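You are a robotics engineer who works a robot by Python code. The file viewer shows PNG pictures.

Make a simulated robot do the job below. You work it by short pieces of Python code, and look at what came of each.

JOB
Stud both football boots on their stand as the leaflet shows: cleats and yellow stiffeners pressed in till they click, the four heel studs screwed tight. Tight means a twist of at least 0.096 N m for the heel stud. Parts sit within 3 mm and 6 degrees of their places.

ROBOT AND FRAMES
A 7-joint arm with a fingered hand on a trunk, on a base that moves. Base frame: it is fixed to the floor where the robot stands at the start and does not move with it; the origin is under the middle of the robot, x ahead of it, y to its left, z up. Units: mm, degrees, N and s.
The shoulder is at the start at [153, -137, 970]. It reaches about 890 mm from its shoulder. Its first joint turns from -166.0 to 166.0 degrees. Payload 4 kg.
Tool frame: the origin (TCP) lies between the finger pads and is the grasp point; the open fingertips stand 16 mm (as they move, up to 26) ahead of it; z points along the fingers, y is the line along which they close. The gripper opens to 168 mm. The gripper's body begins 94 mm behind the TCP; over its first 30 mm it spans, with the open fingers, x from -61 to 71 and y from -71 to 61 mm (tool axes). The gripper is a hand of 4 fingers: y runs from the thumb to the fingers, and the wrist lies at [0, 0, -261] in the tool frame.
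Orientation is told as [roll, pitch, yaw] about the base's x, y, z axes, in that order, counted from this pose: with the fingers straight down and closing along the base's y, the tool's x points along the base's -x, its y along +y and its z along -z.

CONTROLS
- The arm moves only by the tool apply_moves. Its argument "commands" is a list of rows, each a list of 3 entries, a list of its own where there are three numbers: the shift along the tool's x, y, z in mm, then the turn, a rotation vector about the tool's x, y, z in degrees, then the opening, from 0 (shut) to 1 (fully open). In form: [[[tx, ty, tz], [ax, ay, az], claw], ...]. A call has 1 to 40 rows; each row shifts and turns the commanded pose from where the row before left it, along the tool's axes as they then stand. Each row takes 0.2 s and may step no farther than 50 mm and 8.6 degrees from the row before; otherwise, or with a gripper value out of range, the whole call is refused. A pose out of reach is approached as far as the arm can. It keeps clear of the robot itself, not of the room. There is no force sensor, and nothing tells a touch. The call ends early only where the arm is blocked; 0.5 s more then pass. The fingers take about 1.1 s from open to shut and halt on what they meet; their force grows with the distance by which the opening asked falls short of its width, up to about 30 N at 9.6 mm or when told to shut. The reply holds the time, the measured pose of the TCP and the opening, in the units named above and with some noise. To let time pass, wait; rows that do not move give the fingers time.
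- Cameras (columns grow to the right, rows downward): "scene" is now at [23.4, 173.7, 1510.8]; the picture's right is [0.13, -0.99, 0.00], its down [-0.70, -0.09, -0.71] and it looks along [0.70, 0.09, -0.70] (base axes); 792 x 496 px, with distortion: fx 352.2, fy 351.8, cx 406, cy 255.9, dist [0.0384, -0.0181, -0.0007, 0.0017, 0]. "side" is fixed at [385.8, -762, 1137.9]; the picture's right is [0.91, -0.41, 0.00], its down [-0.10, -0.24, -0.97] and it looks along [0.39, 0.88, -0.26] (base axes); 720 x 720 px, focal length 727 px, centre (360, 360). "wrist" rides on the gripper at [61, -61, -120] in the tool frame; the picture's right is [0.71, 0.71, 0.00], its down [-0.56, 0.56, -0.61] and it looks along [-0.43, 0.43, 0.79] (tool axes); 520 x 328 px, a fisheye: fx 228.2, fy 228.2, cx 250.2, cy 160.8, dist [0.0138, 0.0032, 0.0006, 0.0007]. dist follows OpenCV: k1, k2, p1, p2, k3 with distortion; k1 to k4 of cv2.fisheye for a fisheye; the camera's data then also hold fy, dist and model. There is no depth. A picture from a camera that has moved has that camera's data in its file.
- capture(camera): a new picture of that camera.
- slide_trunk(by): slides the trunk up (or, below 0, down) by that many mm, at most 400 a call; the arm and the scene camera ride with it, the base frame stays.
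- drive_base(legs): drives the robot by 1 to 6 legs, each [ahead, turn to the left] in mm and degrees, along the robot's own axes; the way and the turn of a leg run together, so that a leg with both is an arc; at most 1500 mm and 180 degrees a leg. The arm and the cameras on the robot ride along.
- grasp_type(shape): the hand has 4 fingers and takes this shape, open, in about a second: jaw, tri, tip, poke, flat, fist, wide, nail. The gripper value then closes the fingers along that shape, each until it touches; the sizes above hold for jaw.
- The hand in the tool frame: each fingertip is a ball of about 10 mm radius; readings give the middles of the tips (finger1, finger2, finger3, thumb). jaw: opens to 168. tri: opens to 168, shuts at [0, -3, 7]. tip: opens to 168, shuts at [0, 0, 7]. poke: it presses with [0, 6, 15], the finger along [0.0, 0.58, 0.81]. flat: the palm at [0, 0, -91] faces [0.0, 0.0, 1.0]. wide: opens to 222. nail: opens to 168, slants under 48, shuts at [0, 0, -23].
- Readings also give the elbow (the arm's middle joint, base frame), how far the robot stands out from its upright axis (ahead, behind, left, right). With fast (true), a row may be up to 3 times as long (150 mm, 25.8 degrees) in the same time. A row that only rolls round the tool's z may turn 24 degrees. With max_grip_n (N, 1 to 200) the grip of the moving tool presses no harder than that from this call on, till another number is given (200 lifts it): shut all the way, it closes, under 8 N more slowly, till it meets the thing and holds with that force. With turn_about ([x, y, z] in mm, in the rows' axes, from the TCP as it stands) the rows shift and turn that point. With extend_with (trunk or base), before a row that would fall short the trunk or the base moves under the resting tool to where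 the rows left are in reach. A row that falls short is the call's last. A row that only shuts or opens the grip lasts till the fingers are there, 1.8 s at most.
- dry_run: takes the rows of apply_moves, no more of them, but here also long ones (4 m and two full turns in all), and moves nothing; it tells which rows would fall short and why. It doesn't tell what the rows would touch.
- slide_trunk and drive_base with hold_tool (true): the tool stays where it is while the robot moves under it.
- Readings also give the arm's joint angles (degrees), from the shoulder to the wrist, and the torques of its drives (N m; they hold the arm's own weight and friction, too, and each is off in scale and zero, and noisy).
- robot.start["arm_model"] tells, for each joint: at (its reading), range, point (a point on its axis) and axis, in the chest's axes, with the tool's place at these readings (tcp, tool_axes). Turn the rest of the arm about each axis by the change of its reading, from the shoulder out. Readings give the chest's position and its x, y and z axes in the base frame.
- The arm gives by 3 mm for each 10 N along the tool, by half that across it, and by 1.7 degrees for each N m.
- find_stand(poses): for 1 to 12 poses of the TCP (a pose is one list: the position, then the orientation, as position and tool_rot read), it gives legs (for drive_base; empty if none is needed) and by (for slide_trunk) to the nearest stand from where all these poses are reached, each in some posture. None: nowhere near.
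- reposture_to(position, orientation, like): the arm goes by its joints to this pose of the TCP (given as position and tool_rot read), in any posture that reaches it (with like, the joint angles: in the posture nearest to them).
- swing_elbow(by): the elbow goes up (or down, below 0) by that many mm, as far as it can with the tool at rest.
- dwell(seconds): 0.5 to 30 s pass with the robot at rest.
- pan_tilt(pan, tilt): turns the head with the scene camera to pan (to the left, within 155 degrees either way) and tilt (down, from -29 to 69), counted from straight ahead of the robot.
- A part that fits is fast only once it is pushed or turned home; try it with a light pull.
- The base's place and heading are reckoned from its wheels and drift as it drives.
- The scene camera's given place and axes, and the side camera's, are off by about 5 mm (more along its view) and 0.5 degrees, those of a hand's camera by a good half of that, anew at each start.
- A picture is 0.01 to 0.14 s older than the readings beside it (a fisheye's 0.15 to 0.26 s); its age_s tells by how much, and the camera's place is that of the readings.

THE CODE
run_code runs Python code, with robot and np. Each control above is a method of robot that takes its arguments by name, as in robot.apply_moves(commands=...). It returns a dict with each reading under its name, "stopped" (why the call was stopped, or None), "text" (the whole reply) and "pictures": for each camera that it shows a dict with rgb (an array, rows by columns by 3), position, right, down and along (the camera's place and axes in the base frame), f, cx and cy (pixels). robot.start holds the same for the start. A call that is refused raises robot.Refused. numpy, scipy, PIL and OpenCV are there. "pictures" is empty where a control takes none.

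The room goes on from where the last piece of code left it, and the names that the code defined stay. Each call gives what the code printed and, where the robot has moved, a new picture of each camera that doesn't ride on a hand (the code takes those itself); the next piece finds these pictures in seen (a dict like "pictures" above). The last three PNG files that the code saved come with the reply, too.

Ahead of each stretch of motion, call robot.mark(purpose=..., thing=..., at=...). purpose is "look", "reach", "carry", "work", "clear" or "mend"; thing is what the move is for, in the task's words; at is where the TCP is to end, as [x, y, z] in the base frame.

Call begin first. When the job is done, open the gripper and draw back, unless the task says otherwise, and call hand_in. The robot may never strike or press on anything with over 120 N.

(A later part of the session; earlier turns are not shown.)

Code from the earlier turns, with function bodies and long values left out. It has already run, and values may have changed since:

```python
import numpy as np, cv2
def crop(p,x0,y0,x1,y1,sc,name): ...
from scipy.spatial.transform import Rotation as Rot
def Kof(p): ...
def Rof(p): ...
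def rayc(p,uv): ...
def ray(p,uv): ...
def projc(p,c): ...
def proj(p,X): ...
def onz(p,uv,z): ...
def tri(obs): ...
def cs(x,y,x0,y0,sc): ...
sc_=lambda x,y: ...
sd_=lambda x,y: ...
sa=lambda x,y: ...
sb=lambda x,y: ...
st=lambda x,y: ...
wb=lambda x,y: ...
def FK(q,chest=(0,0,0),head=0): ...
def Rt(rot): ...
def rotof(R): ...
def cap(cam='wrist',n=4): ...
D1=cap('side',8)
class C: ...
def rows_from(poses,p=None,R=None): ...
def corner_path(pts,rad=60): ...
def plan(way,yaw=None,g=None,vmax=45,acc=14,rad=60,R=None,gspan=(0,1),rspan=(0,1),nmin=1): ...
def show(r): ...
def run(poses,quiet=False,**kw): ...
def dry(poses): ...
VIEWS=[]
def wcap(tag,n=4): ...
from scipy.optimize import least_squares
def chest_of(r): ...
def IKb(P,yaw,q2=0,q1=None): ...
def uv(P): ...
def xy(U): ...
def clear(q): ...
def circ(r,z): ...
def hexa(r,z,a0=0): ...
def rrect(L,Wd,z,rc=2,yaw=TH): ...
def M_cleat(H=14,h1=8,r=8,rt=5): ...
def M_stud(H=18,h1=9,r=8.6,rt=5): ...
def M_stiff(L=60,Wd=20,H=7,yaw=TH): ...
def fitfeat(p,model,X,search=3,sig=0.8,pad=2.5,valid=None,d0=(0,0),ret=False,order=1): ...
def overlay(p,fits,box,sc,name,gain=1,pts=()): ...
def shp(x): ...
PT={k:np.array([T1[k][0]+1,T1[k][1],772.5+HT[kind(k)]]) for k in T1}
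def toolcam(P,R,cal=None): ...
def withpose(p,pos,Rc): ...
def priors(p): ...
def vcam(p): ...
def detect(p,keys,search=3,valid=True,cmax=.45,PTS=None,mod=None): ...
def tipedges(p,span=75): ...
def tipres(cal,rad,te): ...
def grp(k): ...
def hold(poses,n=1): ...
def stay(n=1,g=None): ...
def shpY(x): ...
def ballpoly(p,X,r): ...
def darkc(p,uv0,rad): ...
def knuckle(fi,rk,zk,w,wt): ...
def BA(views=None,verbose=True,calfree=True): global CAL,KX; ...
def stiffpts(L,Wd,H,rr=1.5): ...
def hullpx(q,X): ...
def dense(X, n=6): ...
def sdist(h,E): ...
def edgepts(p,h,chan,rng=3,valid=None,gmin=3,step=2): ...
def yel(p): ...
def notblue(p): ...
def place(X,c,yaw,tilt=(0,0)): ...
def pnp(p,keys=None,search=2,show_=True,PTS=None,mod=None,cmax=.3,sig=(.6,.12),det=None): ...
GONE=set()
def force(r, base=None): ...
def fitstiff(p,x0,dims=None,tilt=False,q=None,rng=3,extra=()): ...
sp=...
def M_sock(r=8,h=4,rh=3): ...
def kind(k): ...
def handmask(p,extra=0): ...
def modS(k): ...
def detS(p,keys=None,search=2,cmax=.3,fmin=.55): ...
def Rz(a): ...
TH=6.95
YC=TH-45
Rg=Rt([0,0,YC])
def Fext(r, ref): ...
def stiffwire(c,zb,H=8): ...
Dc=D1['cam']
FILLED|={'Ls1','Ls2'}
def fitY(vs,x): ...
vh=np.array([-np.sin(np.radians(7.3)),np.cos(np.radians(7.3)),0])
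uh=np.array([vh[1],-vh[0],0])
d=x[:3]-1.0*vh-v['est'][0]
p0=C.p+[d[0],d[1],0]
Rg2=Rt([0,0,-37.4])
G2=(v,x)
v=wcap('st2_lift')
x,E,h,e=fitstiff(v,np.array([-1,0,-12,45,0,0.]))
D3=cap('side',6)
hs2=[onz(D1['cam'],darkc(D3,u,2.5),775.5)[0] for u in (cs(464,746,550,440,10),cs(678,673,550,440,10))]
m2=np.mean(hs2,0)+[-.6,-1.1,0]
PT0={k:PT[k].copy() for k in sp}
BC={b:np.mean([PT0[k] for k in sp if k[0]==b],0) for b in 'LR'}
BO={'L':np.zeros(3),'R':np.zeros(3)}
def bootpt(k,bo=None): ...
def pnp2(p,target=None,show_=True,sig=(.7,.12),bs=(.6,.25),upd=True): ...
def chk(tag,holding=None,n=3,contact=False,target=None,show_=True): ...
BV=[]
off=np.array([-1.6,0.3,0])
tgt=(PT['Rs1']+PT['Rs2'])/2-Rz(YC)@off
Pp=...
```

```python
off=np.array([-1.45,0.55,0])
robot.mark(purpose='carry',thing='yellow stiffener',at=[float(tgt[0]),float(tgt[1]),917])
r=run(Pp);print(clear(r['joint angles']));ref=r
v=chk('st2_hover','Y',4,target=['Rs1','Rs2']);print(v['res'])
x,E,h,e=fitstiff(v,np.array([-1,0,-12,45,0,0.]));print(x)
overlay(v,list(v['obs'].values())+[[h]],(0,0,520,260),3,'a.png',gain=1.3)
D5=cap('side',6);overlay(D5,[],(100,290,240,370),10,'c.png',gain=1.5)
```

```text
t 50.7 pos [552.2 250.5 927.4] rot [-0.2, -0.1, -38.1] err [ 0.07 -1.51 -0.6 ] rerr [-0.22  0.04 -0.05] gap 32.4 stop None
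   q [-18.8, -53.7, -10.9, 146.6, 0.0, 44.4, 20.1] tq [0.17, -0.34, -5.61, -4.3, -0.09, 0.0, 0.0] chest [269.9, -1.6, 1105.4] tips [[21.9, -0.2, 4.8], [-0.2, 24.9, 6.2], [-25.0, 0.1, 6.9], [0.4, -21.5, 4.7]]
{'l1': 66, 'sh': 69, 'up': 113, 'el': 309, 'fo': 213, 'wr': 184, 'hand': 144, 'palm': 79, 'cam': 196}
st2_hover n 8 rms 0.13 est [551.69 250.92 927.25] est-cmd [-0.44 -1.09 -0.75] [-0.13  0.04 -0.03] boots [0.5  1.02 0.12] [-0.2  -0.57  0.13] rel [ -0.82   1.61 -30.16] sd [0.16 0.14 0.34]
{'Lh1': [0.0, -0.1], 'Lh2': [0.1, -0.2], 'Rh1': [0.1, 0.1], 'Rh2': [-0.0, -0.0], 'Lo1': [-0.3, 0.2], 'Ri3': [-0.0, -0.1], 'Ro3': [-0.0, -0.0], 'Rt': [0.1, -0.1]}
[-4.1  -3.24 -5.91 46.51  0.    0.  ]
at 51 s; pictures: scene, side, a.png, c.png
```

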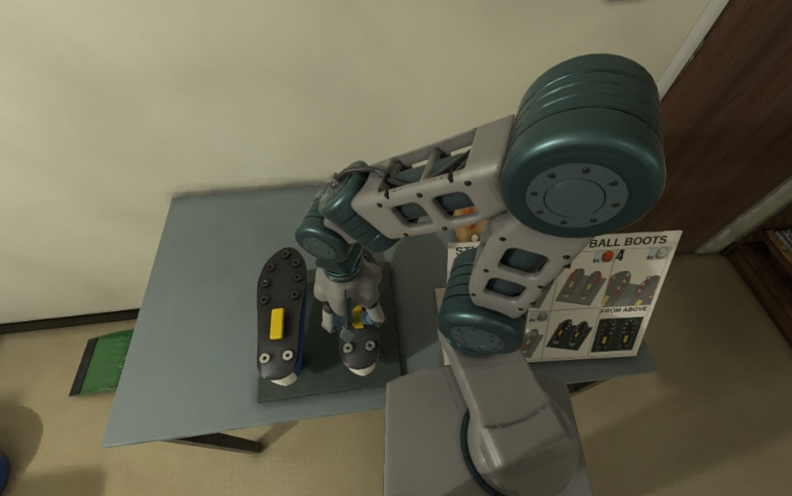

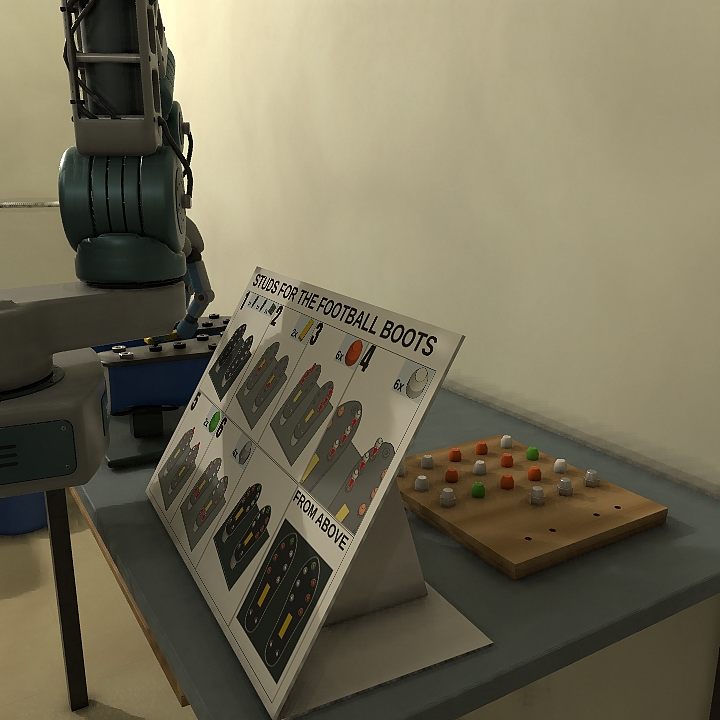

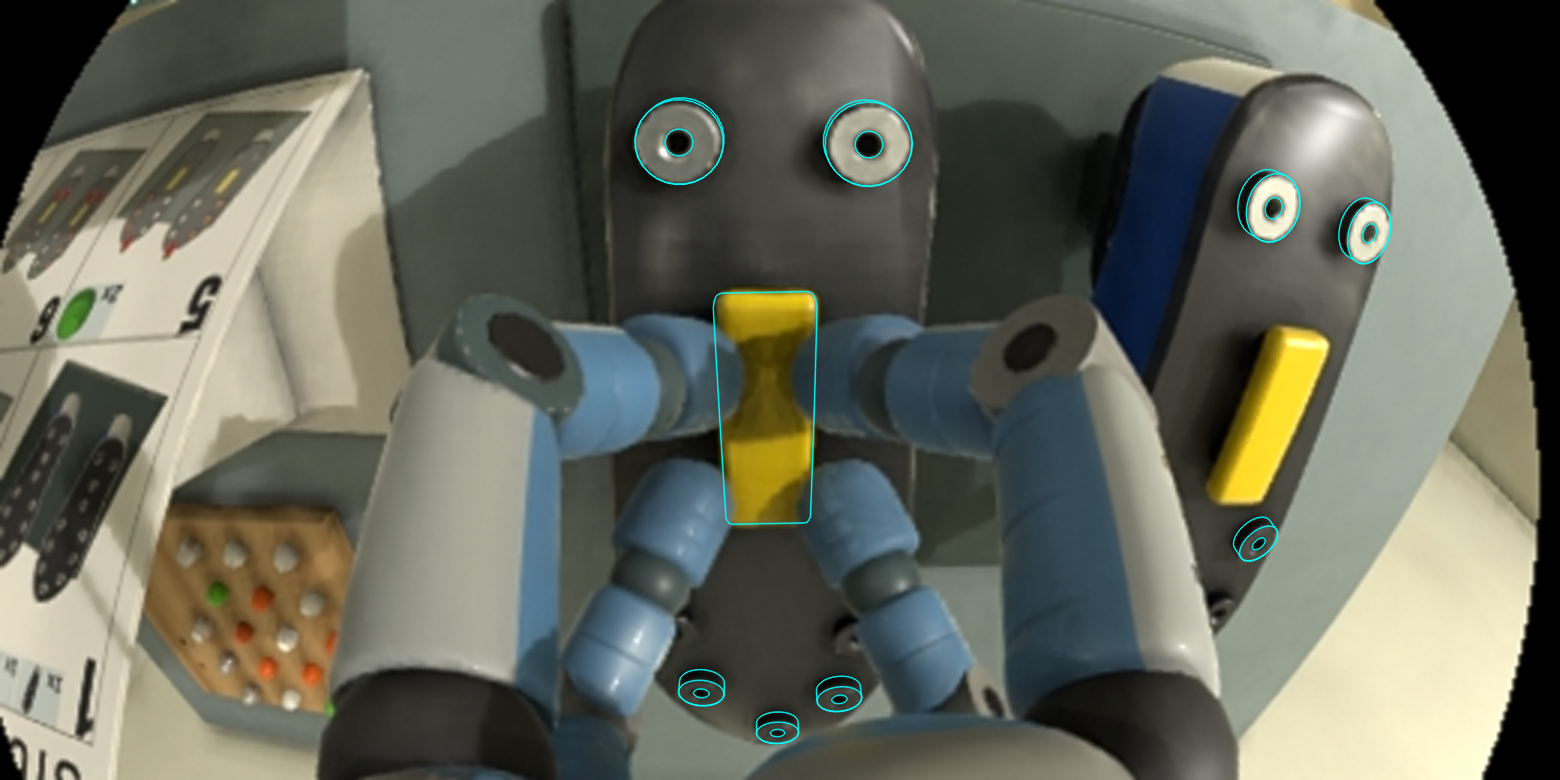

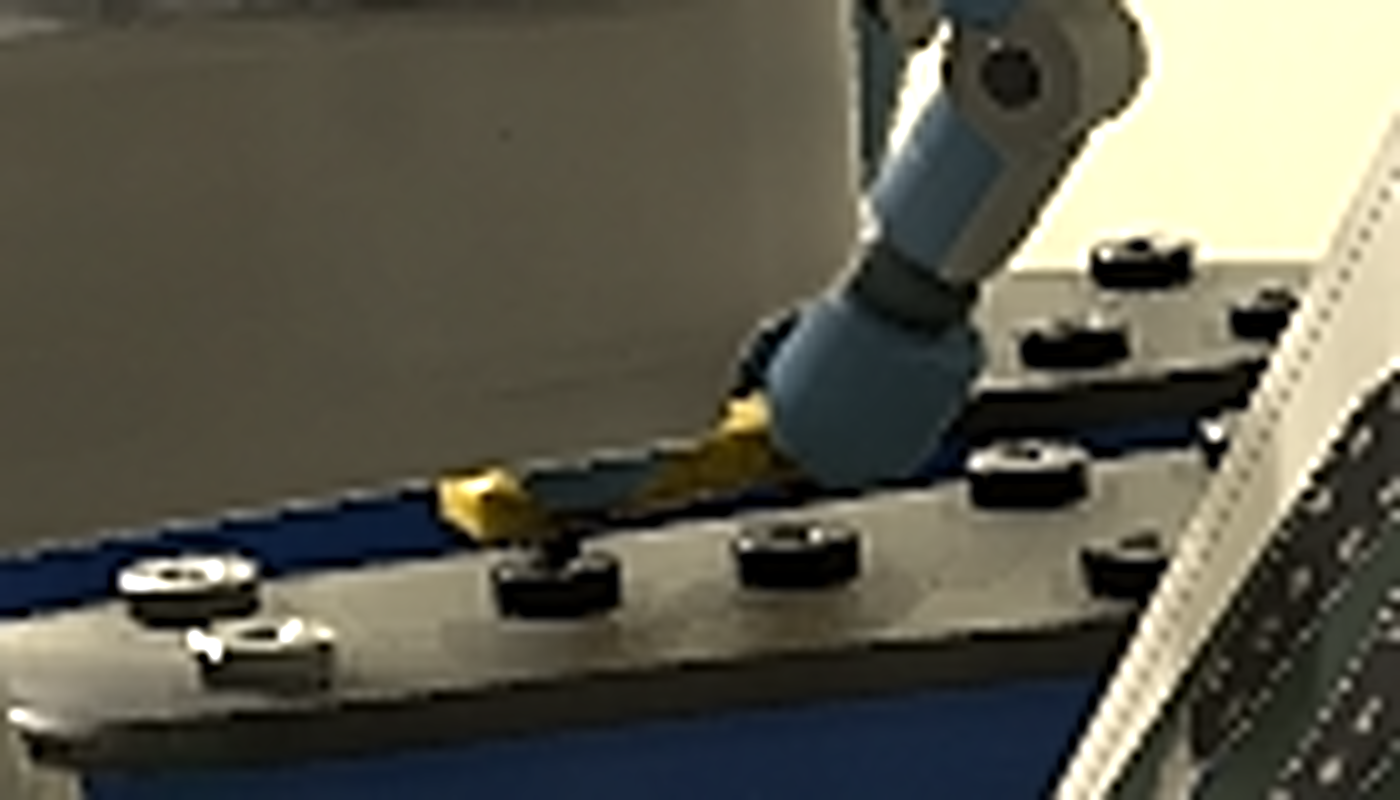

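```python
D5=cap('side',12);q=vcam(v);X=dense(stiffpts(59.3,21.4,7.8))
def mk(x): return place(X,x[:3],x[3],x[4:6])
x0=np.r_[v['est'][0]+Rz(YC)@[-1.45,.55,0]+[0,0,-13.5],TH,0,-5]
x=x0.copy()
for it in range(3):
    E=edgepts(v,hullpx(q,mk(x)),yel(v),valid=notblue(v),rng=3,step=1.5,gmin=2)
    o=least_squares(lambda y:np.r_[sdist(hullpx(q,mk(y)),E)/.3,(y[:3]-x0[:3])/[.7,2,1],(y[4:6]-x0[4:6])/[1,4]],x,loss='soft_l1');x=o.x
print(x0,x)
pins=place(np.array([[-17,0,-14.8],[17,0,-14.8]]),x[:3],x[3],x[4:6]);print(pins,pins-[PT['Rs1'],PT['Rs2']])
pw=[proj(Dc,place(np.r_[circ(2.5,-8),circ(2.5,-14.8)]+[a,0,0],x[:3],x[3],x[4:6])) for a in(-17,17)]
overlay(D5,[[hullpx(Dc,mk(x))]+pw+[proj(Dc,circ(8.7,0)+PT[k]) for k in('Rs1','Rs2')]],(138,322,198,356),24,'a.png',gain=2.2)
overlay(D5,[],(138,322,198,356),24,'b.png',gain=2.2)
overlay(v,[[hullpx(q,mk(x))]],(200,80,310,200),8,'c.png',gain=1.2,pts=E)
```

```text
[550.89 252.25 913.75   6.95   0.    -5.  ] [551.6  252.07 910.88   7.46   0.07  -8.72]
[[537.17 250.2  893.68]
 [570.49 254.56 898.83]] [[ 3.17 -0.39 -3.4 ]
 [ 2.74  0.07  1.73]]
at 51 s; pictures: a.png, b.png, c.png
```

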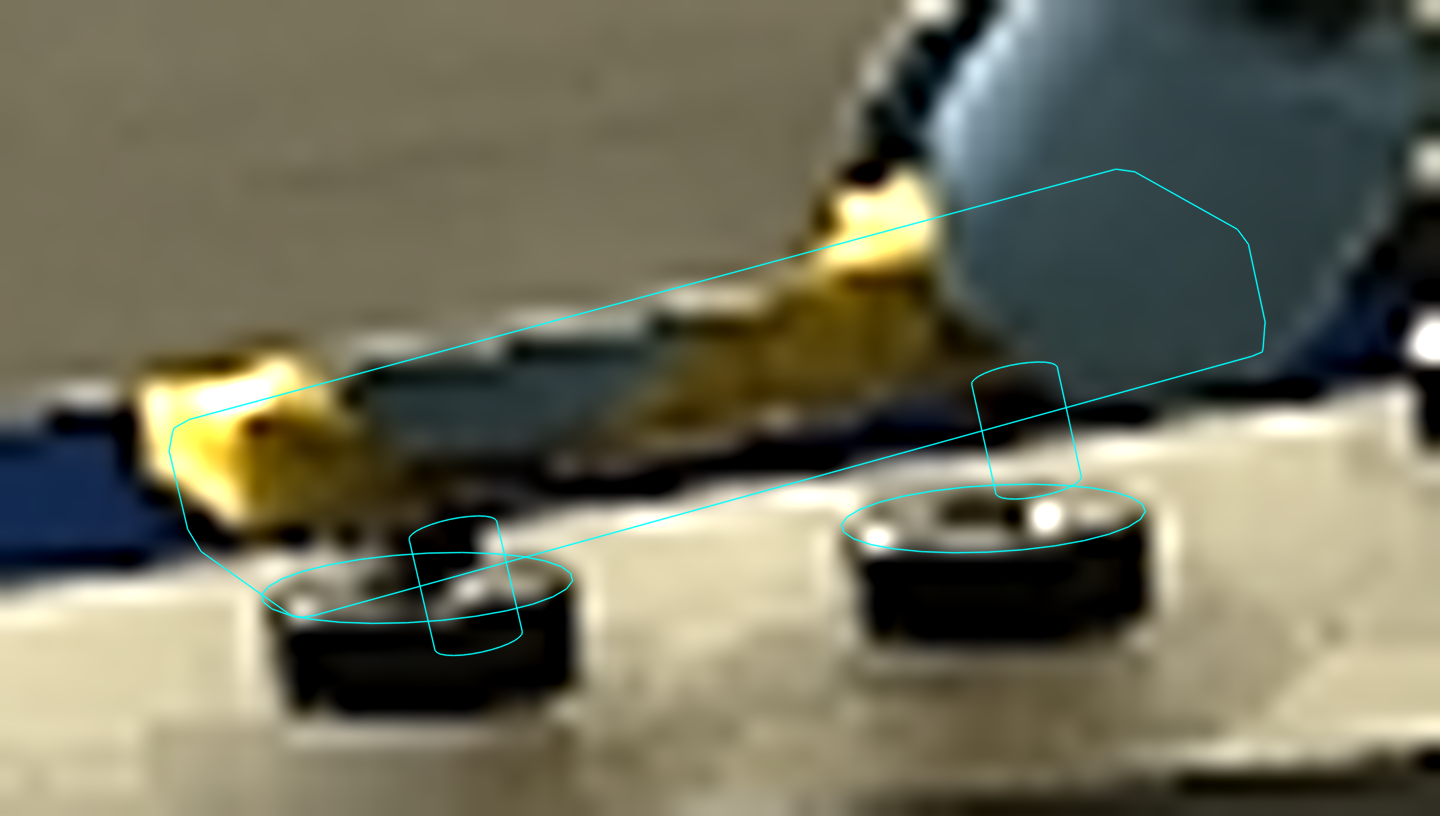

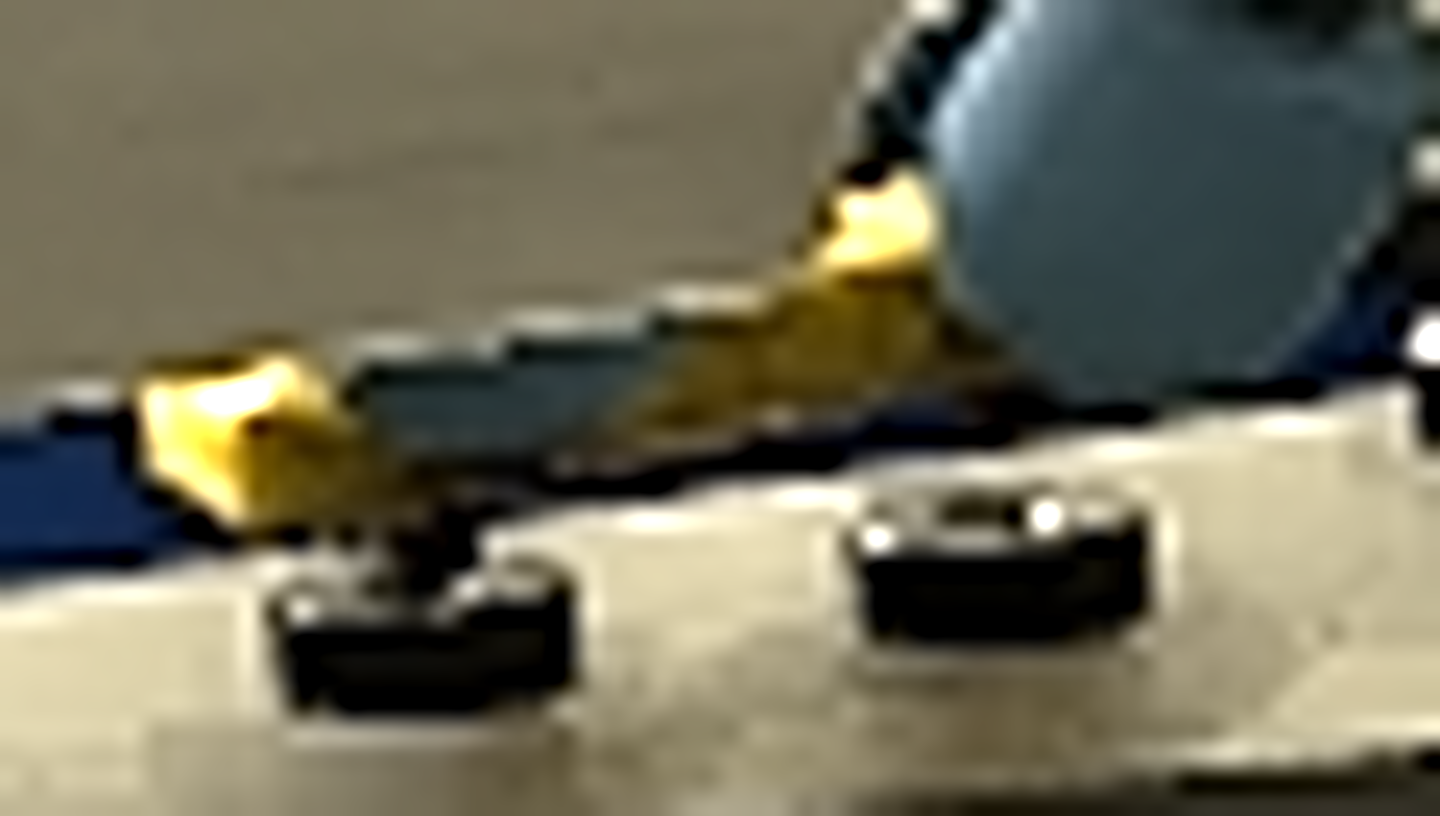

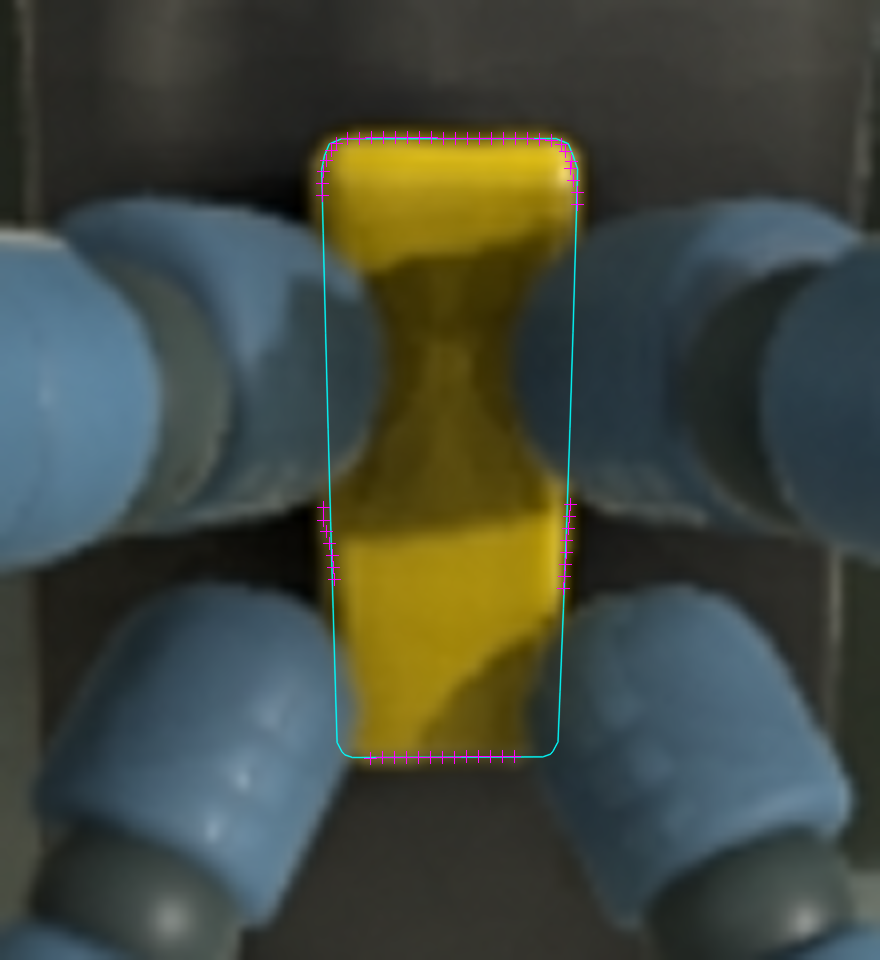

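```python
p0=C.p-1.2*uh+.5*vh
robot.mark(purpose='carry',thing='yellow stiffener',at=[float(p0[0]),float(p0[1]),918])
r=run(hold([(np.r_[p0[:2],z],Rg,0.) for z in (928,926,923.5,921)],2));print(Fext(r,ref))
v=chk('st2_in','Y',3,True,target=['Rs1','Rs2'])
D5=cap('side',12)
mid=(PT['Rs1']+PT['Rs2'])/2
overlay(D5,[[proj(Dc,m) for m in stiffwire(mid,897.1)]],(138,322,198,356),24,'b.png',gain=2.2)
overlay(v,[],(200,80,310,200),8,'c.png',gain=1.2)
```

```text
t 52.0 pos [552.  252.2 922.2] rot [-0.2, 0.0, -38.1] err [ 1.12 -0.15  1.2 ] rerr [-0.16  0.12 -0.05] gap 32.4 stop None
   q [-13.5, -61.2, -6.8, 144.2, -0.1, 42.7, 22.4] tq [-0.25, -0.16, -5.35, -3.83, 0.06, -0.08, 0.04] chest [269.9, -1.7, 1105.5] tips [[21.9, -0.2, 4.8], [-0.2, 24.9, 6.2], [-25.0, 0.1, 6.9], [0.4, -21.5, 4.7]]
[-0.37 -0.23  2.27]
st2_in n 7 rms 0.11 est [551.2  251.36 921.63] est-cmd [ 0.32 -0.99  0.63] [-0.09  0.17 -0.08] boots [0.7  1.49 0.17] [-0.5  -0.87  0.28] rel [ -0.61   0.72 -24.54] sd [0.16 0.14 0.39]
at 52 s; pictures: scene, side, b.png, c.png
```

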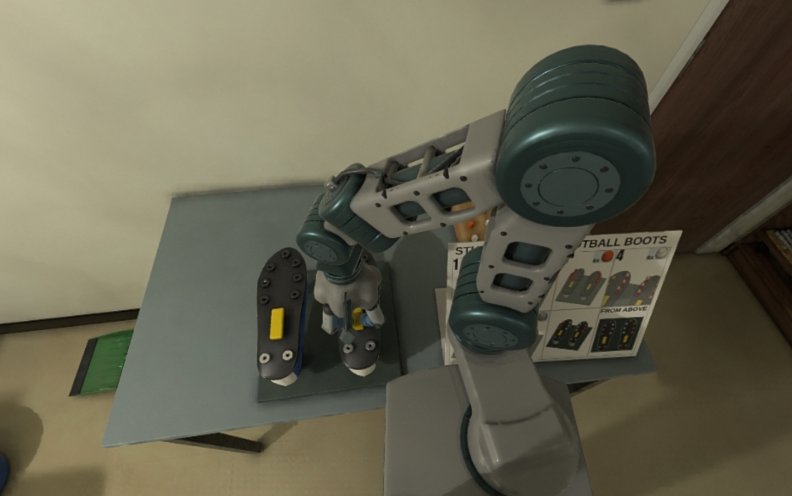

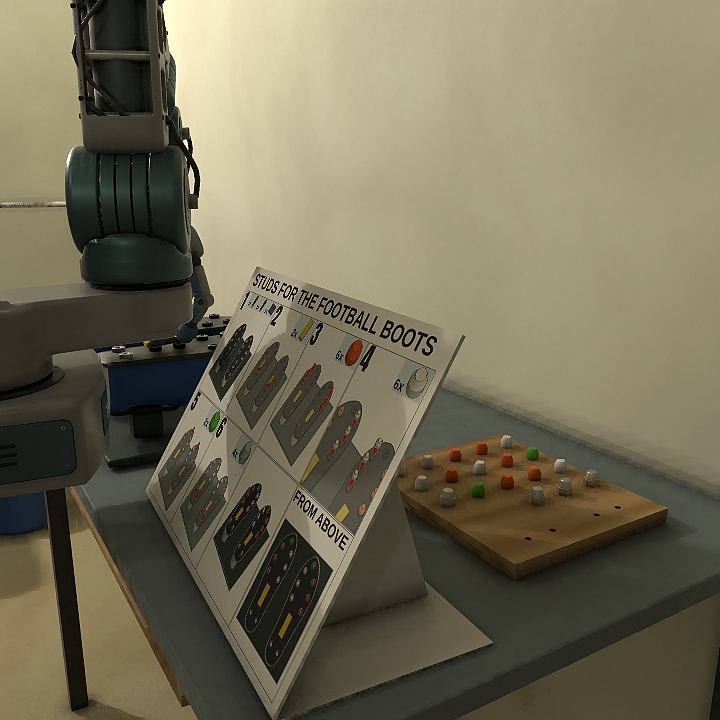

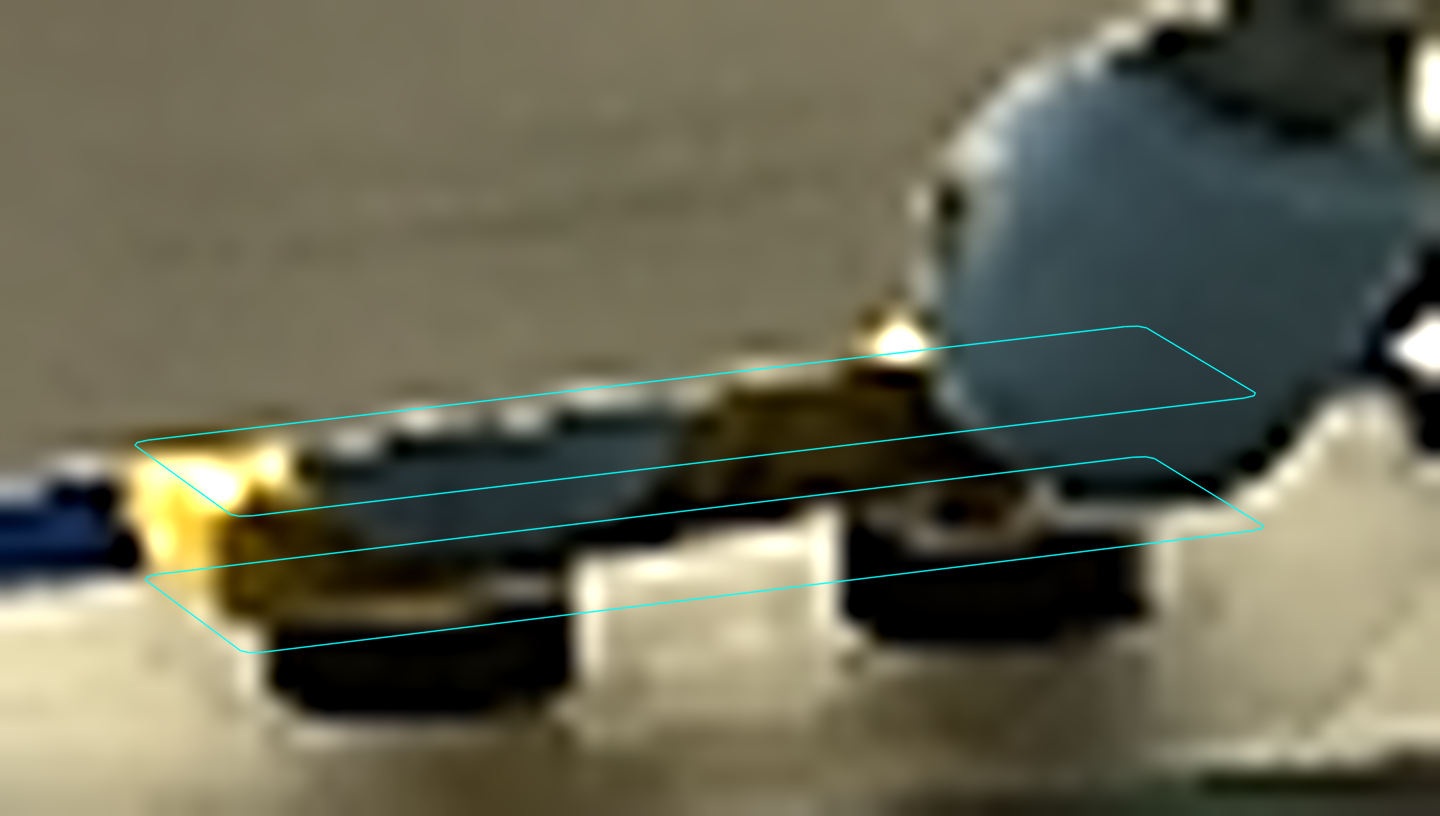

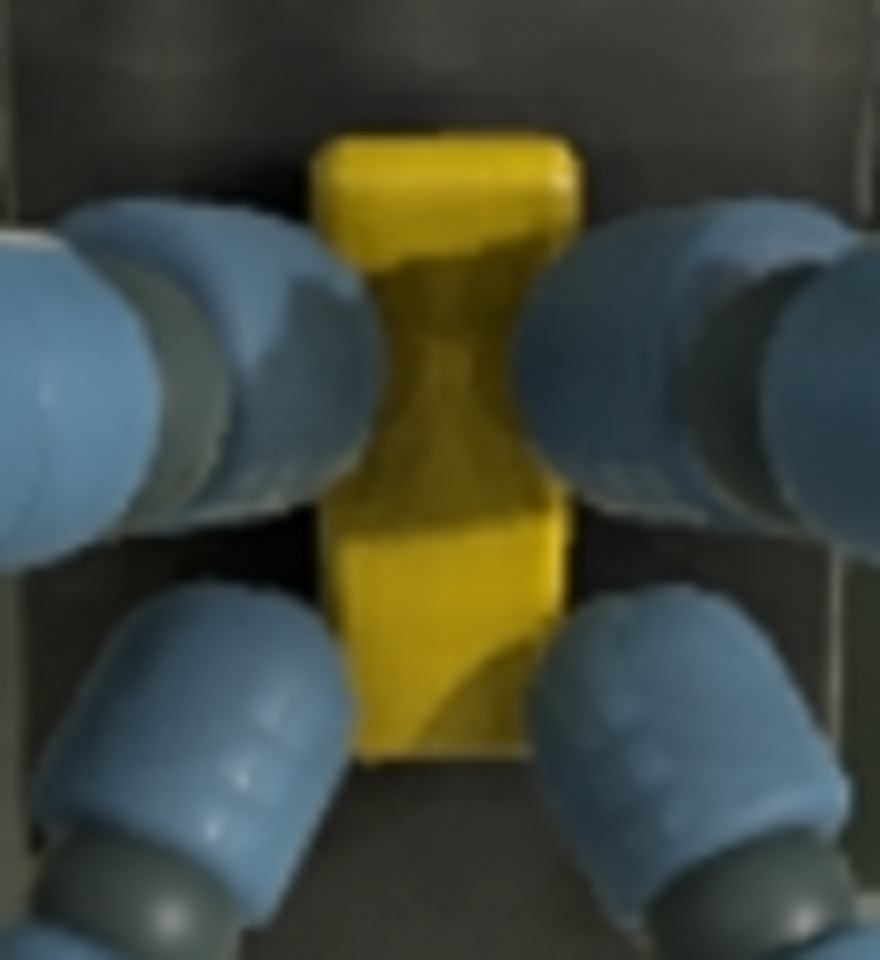

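```python
robot.mark(purpose='work',thing='yellow stiffener',at=[float(p0[0]),float(p0[1]),906])
r=run(hold([(np.r_[p0[:2],z],Rg,0.) for z in (919.5,917.5,915,912,909,906)],2),max_grip_n=12);print(Fext(r,ref))
v=chk('st2_press','Y',3,True,target=['Rs1','Rs2'])
D5=cap('side',12)
overlay(D5,[[proj(Dc,m) for m in stiffwire(mid,897.1)]],(138,322,198,356),24,'b.png',gain=2.2)
overlay(v,[],(200,80,310,200),8,'c.png',gain=1.2)
```

```text
t 53.7 pos [553.3 252.9 919. ] rot [0.1, 0.0, -38.1] err [ 2.42  0.55 13.  ] rerr [ 0.08 -0.06 -0.05] gap 33.6 stop None
   q [-5.2, -71.8, -1.6, 139.4, 0.0, 42.1, 24.7] tq [-2.07, -1.58, 2.35, 3.51, -0.95, -0.8, 0.09] chest [270.0, -3.0, 1104.8] tips [[21.4, -0.3, 4.1], [0.0, 20.5, 4.1], [-20.9, 0.2, 4.0], [0.1, -20.4, 4.2]]
[ 2.99 -3.36 37.93]
st2_press n 7 rms 0.11 est [551.95 251.67 919.24] est-cmd [ 1.07 -0.68 13.24] [ 0.11 -0.1  -0.1 ] boots [0.87 1.4  0.29] [-0.47 -0.69  0.28] rel [ -1.33   0.6  -22.15] sd [0.15 0.14 0.38]
at 54 s; pictures: scene, side, b.png, c.png
```

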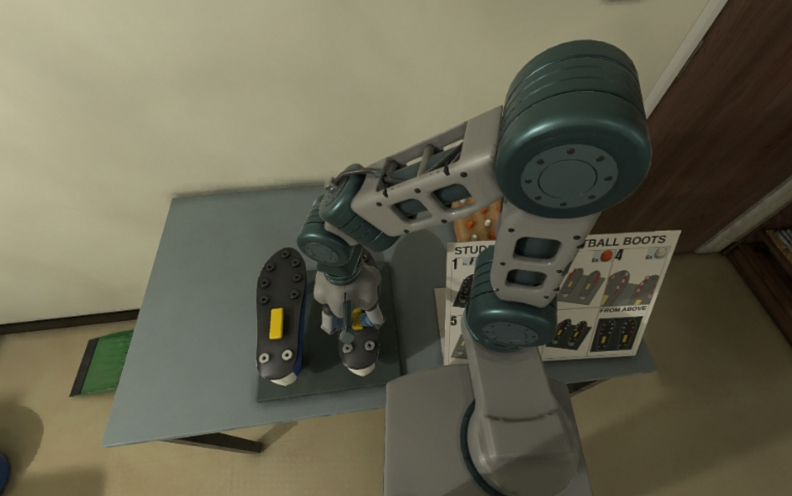

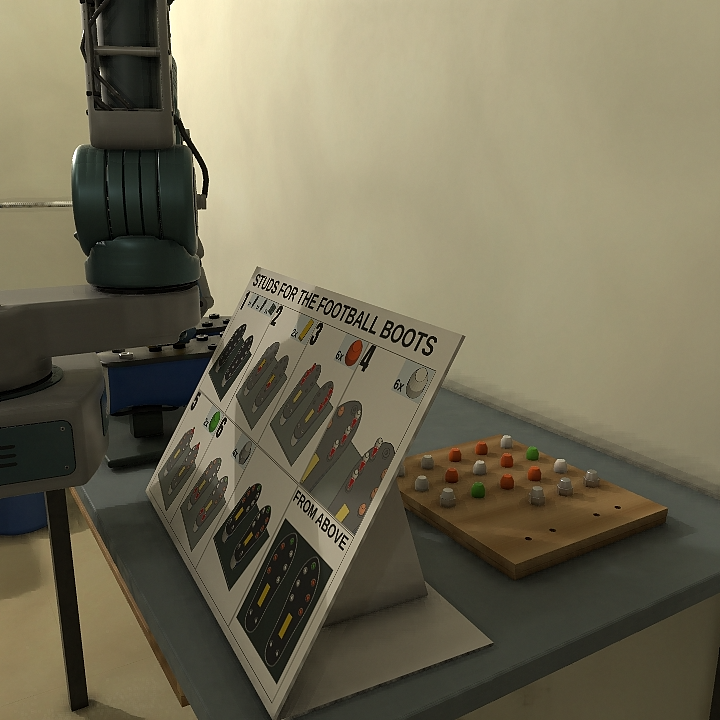

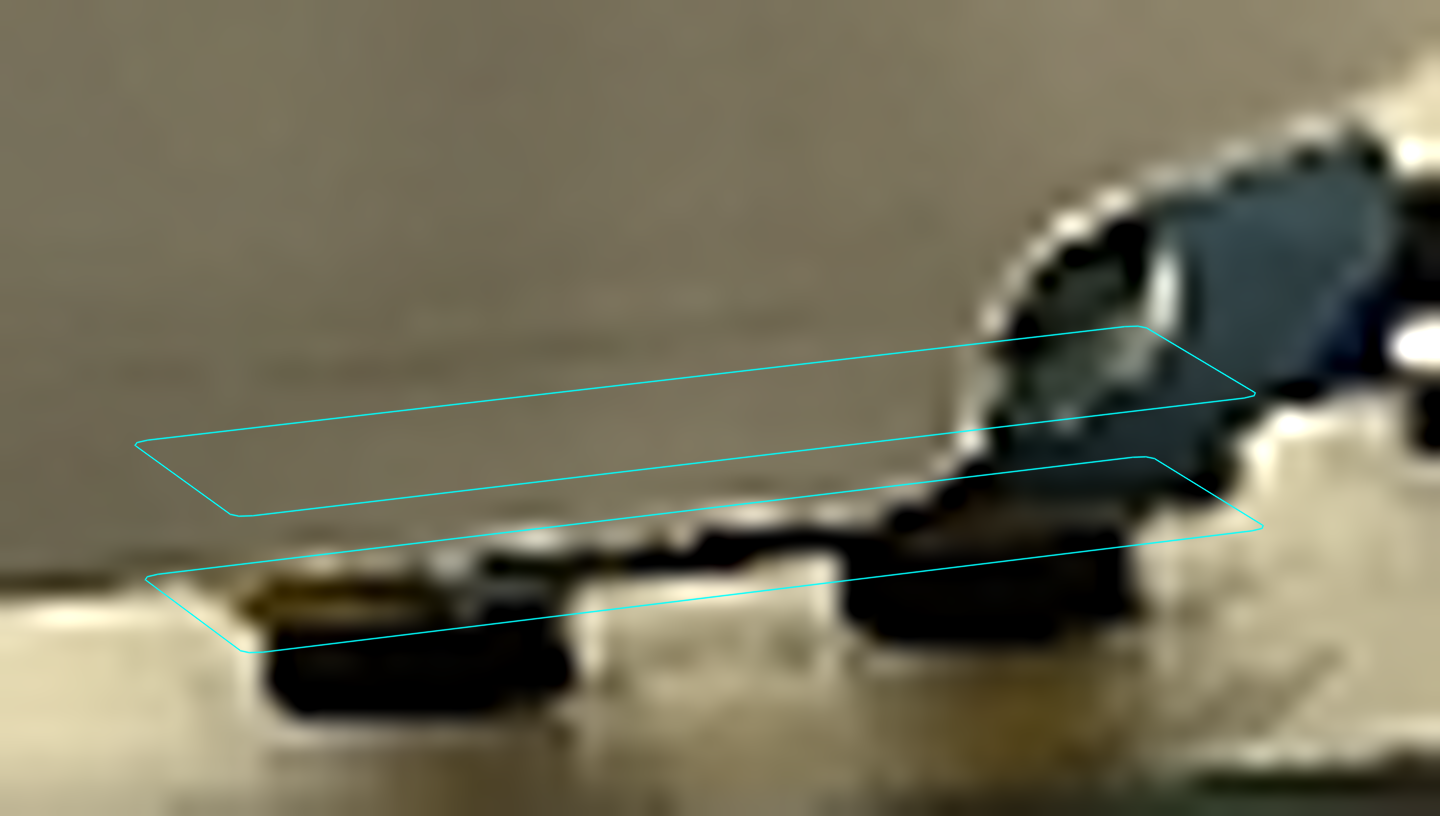

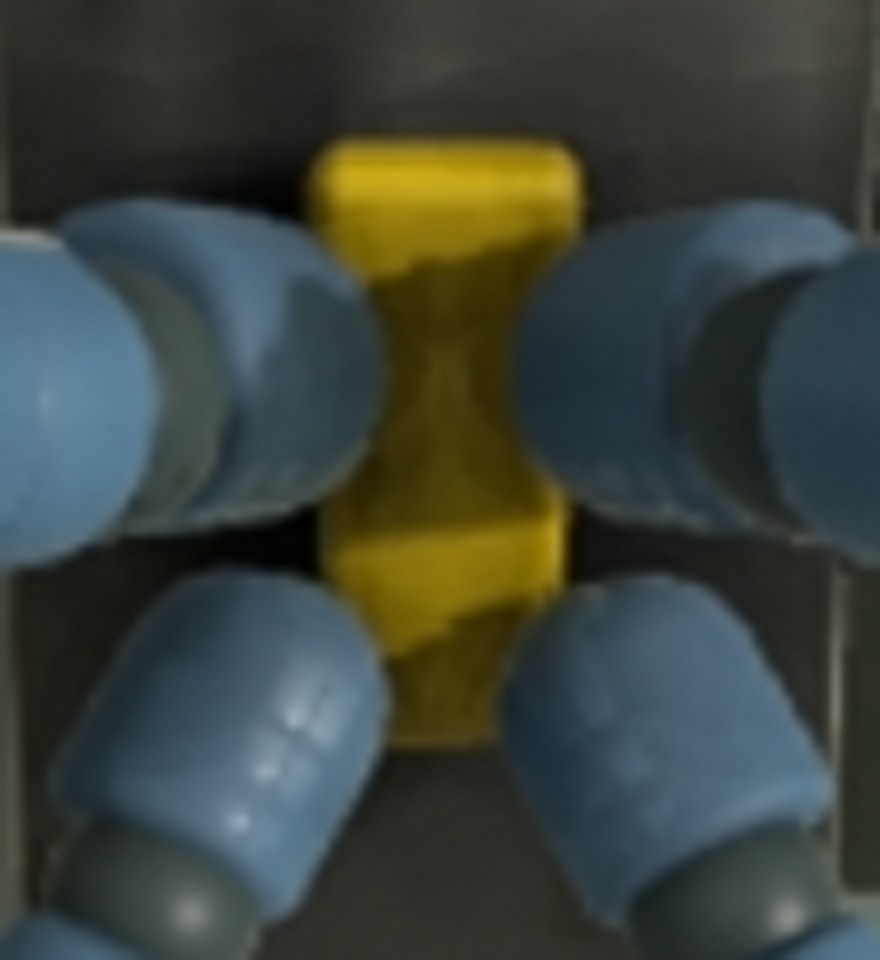

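```python
Dp=D5
robot.mark(purpose='work',thing='yellow stiffener (light pull)',at=[float(p0[0]),float(p0[1]),923])
r=run(hold([(np.r_[p0[:2],z],Rg,0.) for z in (912,918,921.5,923)],2));print(Fext(r,ref))
v=chk('st2_pull','Y',3,True,target=['Rs1','Rs2']);print(v['res'])
D5=cap('side',12)
overlay(D5,[[proj(Dc,m) for m in stiffwire(mid,897.1)]+[proj(Dc,circ(8.7,0)+PT[k]) for k in('Rh1','Rh2','Ri1')]],(105,322,215,366),13,'b.png',gain=2.2)
overlay(Dp,[[proj(Dc,m) for m in stiffwire(mid,897.1)]+[proj(Dc,circ(8.7,0)+PT[k]) for k in('Rh1','Rh2','Ri1')]],(105,322,215,366),13,'a.png',gain=2.2)
```

```text
t 55.0 pos [549.8 251.9 922.8] rot [-0.2, 0.1, -37.9] err [-1.08 -0.45 -0.2 ] rerr [-0.1   0.2   0.15] gap 32.2 stop None
   q [-5.2, -72.0, -2.6, 139.4, -0.2, 43.2, 24.9] tq [-0.1, -0.41, -7.44, -4.6, -0.02, -0.12, 0.04] chest [268.9, -1.3, 1103.3] tips [[21.4, -0.3, 4.1], [0.3, 20.9, 4.7], [-21.8, 0.1, 5.4], [-0.2, -20.9, 5.8]]
[-0.04  0.03 -4.06]
st2_pull n 8 rms 0.24 est [551.01 251.43 921.78] est-cmd [ 0.13 -0.92 -1.22] [0.05 0.18 0.05] boots [0.98 1.21 0.33] [-1.23 -0.88  0.23] rel [ -1.14   0.69 -24.69] sd [0.16 0.17 0.42]
{'Lh1': [0.2, -0.3], 'Lh2': [0.1, -0.0], 'Rh1': [-0.4, 0.0], 'Rh2': [0.6, 0.1], 'Lo1': [-0.2, 0.3], 'Ri3': [0.1, -0.2], 'Ro3': [-0.1, -0.0], 'Rt': [0.1, -0.1]}
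at 55 s; pictures: scene, side, b.png, a.png
```

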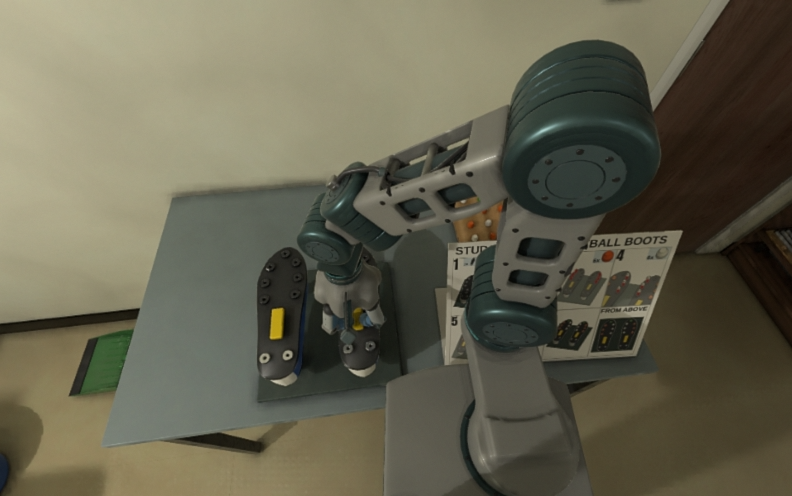

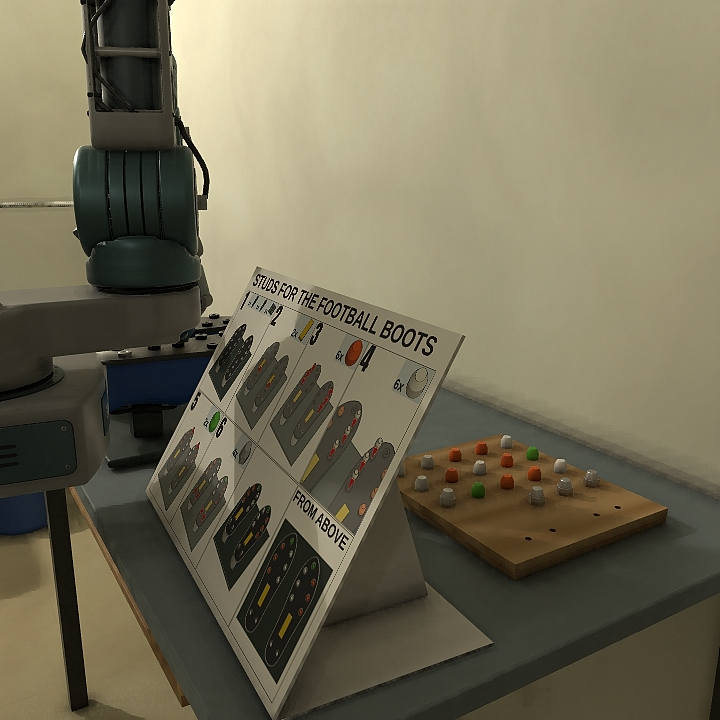

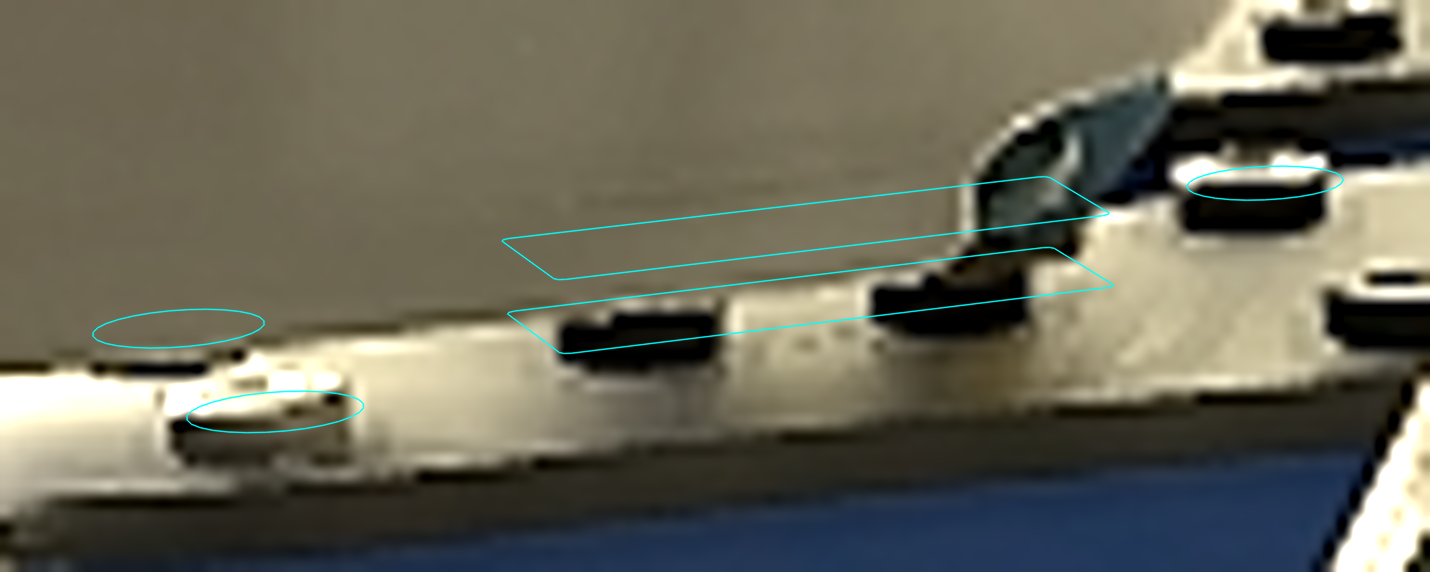

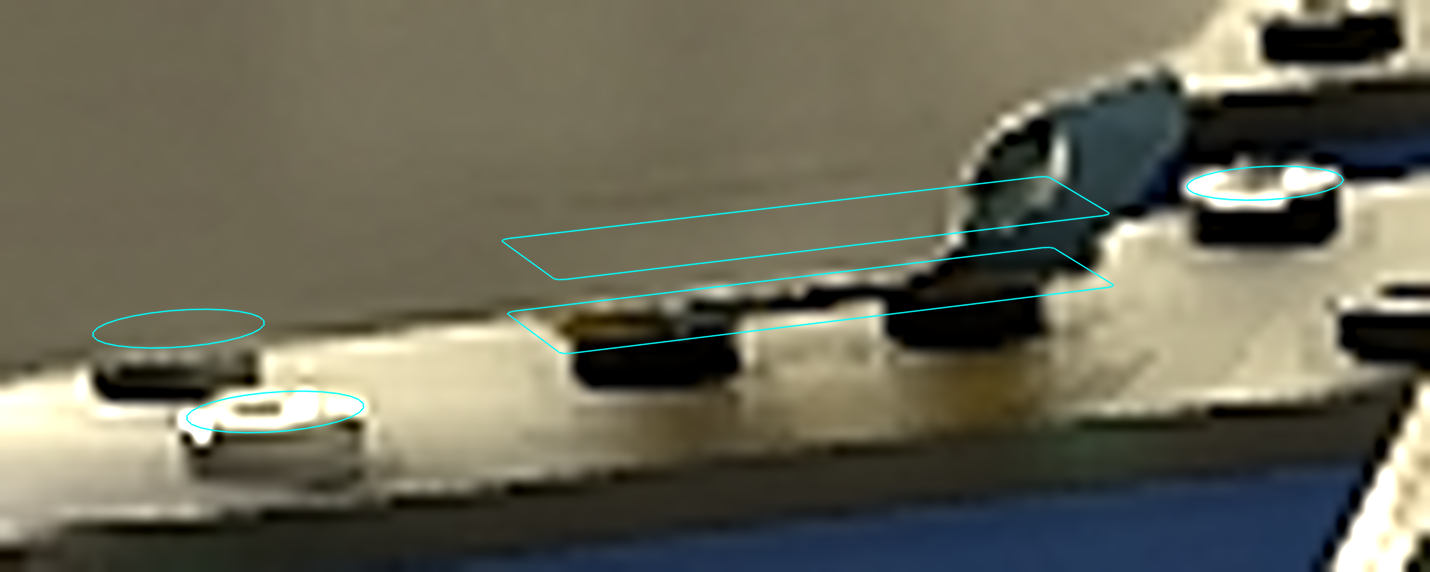

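```python
FILLED|={'Rs1','Rs2'}
robot.mark(purpose='clear',thing='yellow stiffener',at=[float(p0[0]),float(p0[1]),950])
r=run([(np.r_[p0[:2],921.3],Rg,0.),(np.r_[p0[:2],920.3],Rg,0.),(np.r_[p0[:2],920.3],Rg,.28)],quiet=True)
k='o_c1';X=PT[k]-1.0*vh
robot.mark(purpose='reach',thing='orange cleat',at=[float(X[0]),float(X[1]),795])
GO=.16
r=run(hold(plan([C.p+[2,0,42],xy([775,90,970]),[X[0]-4,X[1]+10,880],[X[0],X[1],812]],g=GO,gspan=(.3,.8),vmax=46,acc=11,rad=70),2));print(clear(r['joint angles']))
v=wcap('c1_hover');pnp(v,keys=[j for j in PT if j[0] in 'wog' and j not in GONE])
print({j:(f['d'].round(1).tolist(),round(float(f['c']),2)) for j,f in v['obs'].items()})
overlay(v,v['obs'].values(),(0,0,520,280),3,'a.png',gain=1.3)
D7=cap('side',8)
overlay(D7,[[proj(Dc,m) for m in stiffwire(mid,897.1)]],(105,305,235,366),11,'b.png',gain=2.2)
```

```text
t 60.1 pos [857.3 -20.5 811.1] rot [-0.1, 0.0, -38.0] err [-0.82  0.38 -0.9 ] rerr [-0.08  0.06  0.05] gap 27.3 stop None
   q [28.9, -38.6, 39.1, 105.6, 0.0, 35.4, -42.7] tq [0.06, -0.89, -14.93, -3.27, 0.13, -0.08, 0.04] chest [268.9, -1.5, 1103.0] tips [[22.9, 0.4, 6.0], [0.5, 23.1, 7.2], [-22.4, -0.2, 6.7], [0.0, -22.4, 5.9]]
{'l1': 92, 'sh': 127, 'up': 125, 'el': 207, 'fo': 146, 'wr': 140, 'hand': 169, 'palm': 140, 'cam': 113}
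c1_hover n 6 rms 0.27 est [857.68 -20.83 811.21] est-cmd [-0.44  0.04 -0.79] [-0.11  0.06  0.1 ]
{'w_a1': ([0.3, 0.6], 0.03), 'w_d1': ([0.4, 0.2], 0.04), 'o_d2': ([0.1, 0.4], 0.16), 'g_d3': ([0.2, -0.5], 0.18), 'w_e2': ([0.2, 0.2], 0.06), 'w_e1': ([0.9, 0.7], 0.05)}
at 60 s; pictures: scene, side, a.png, b.png
```

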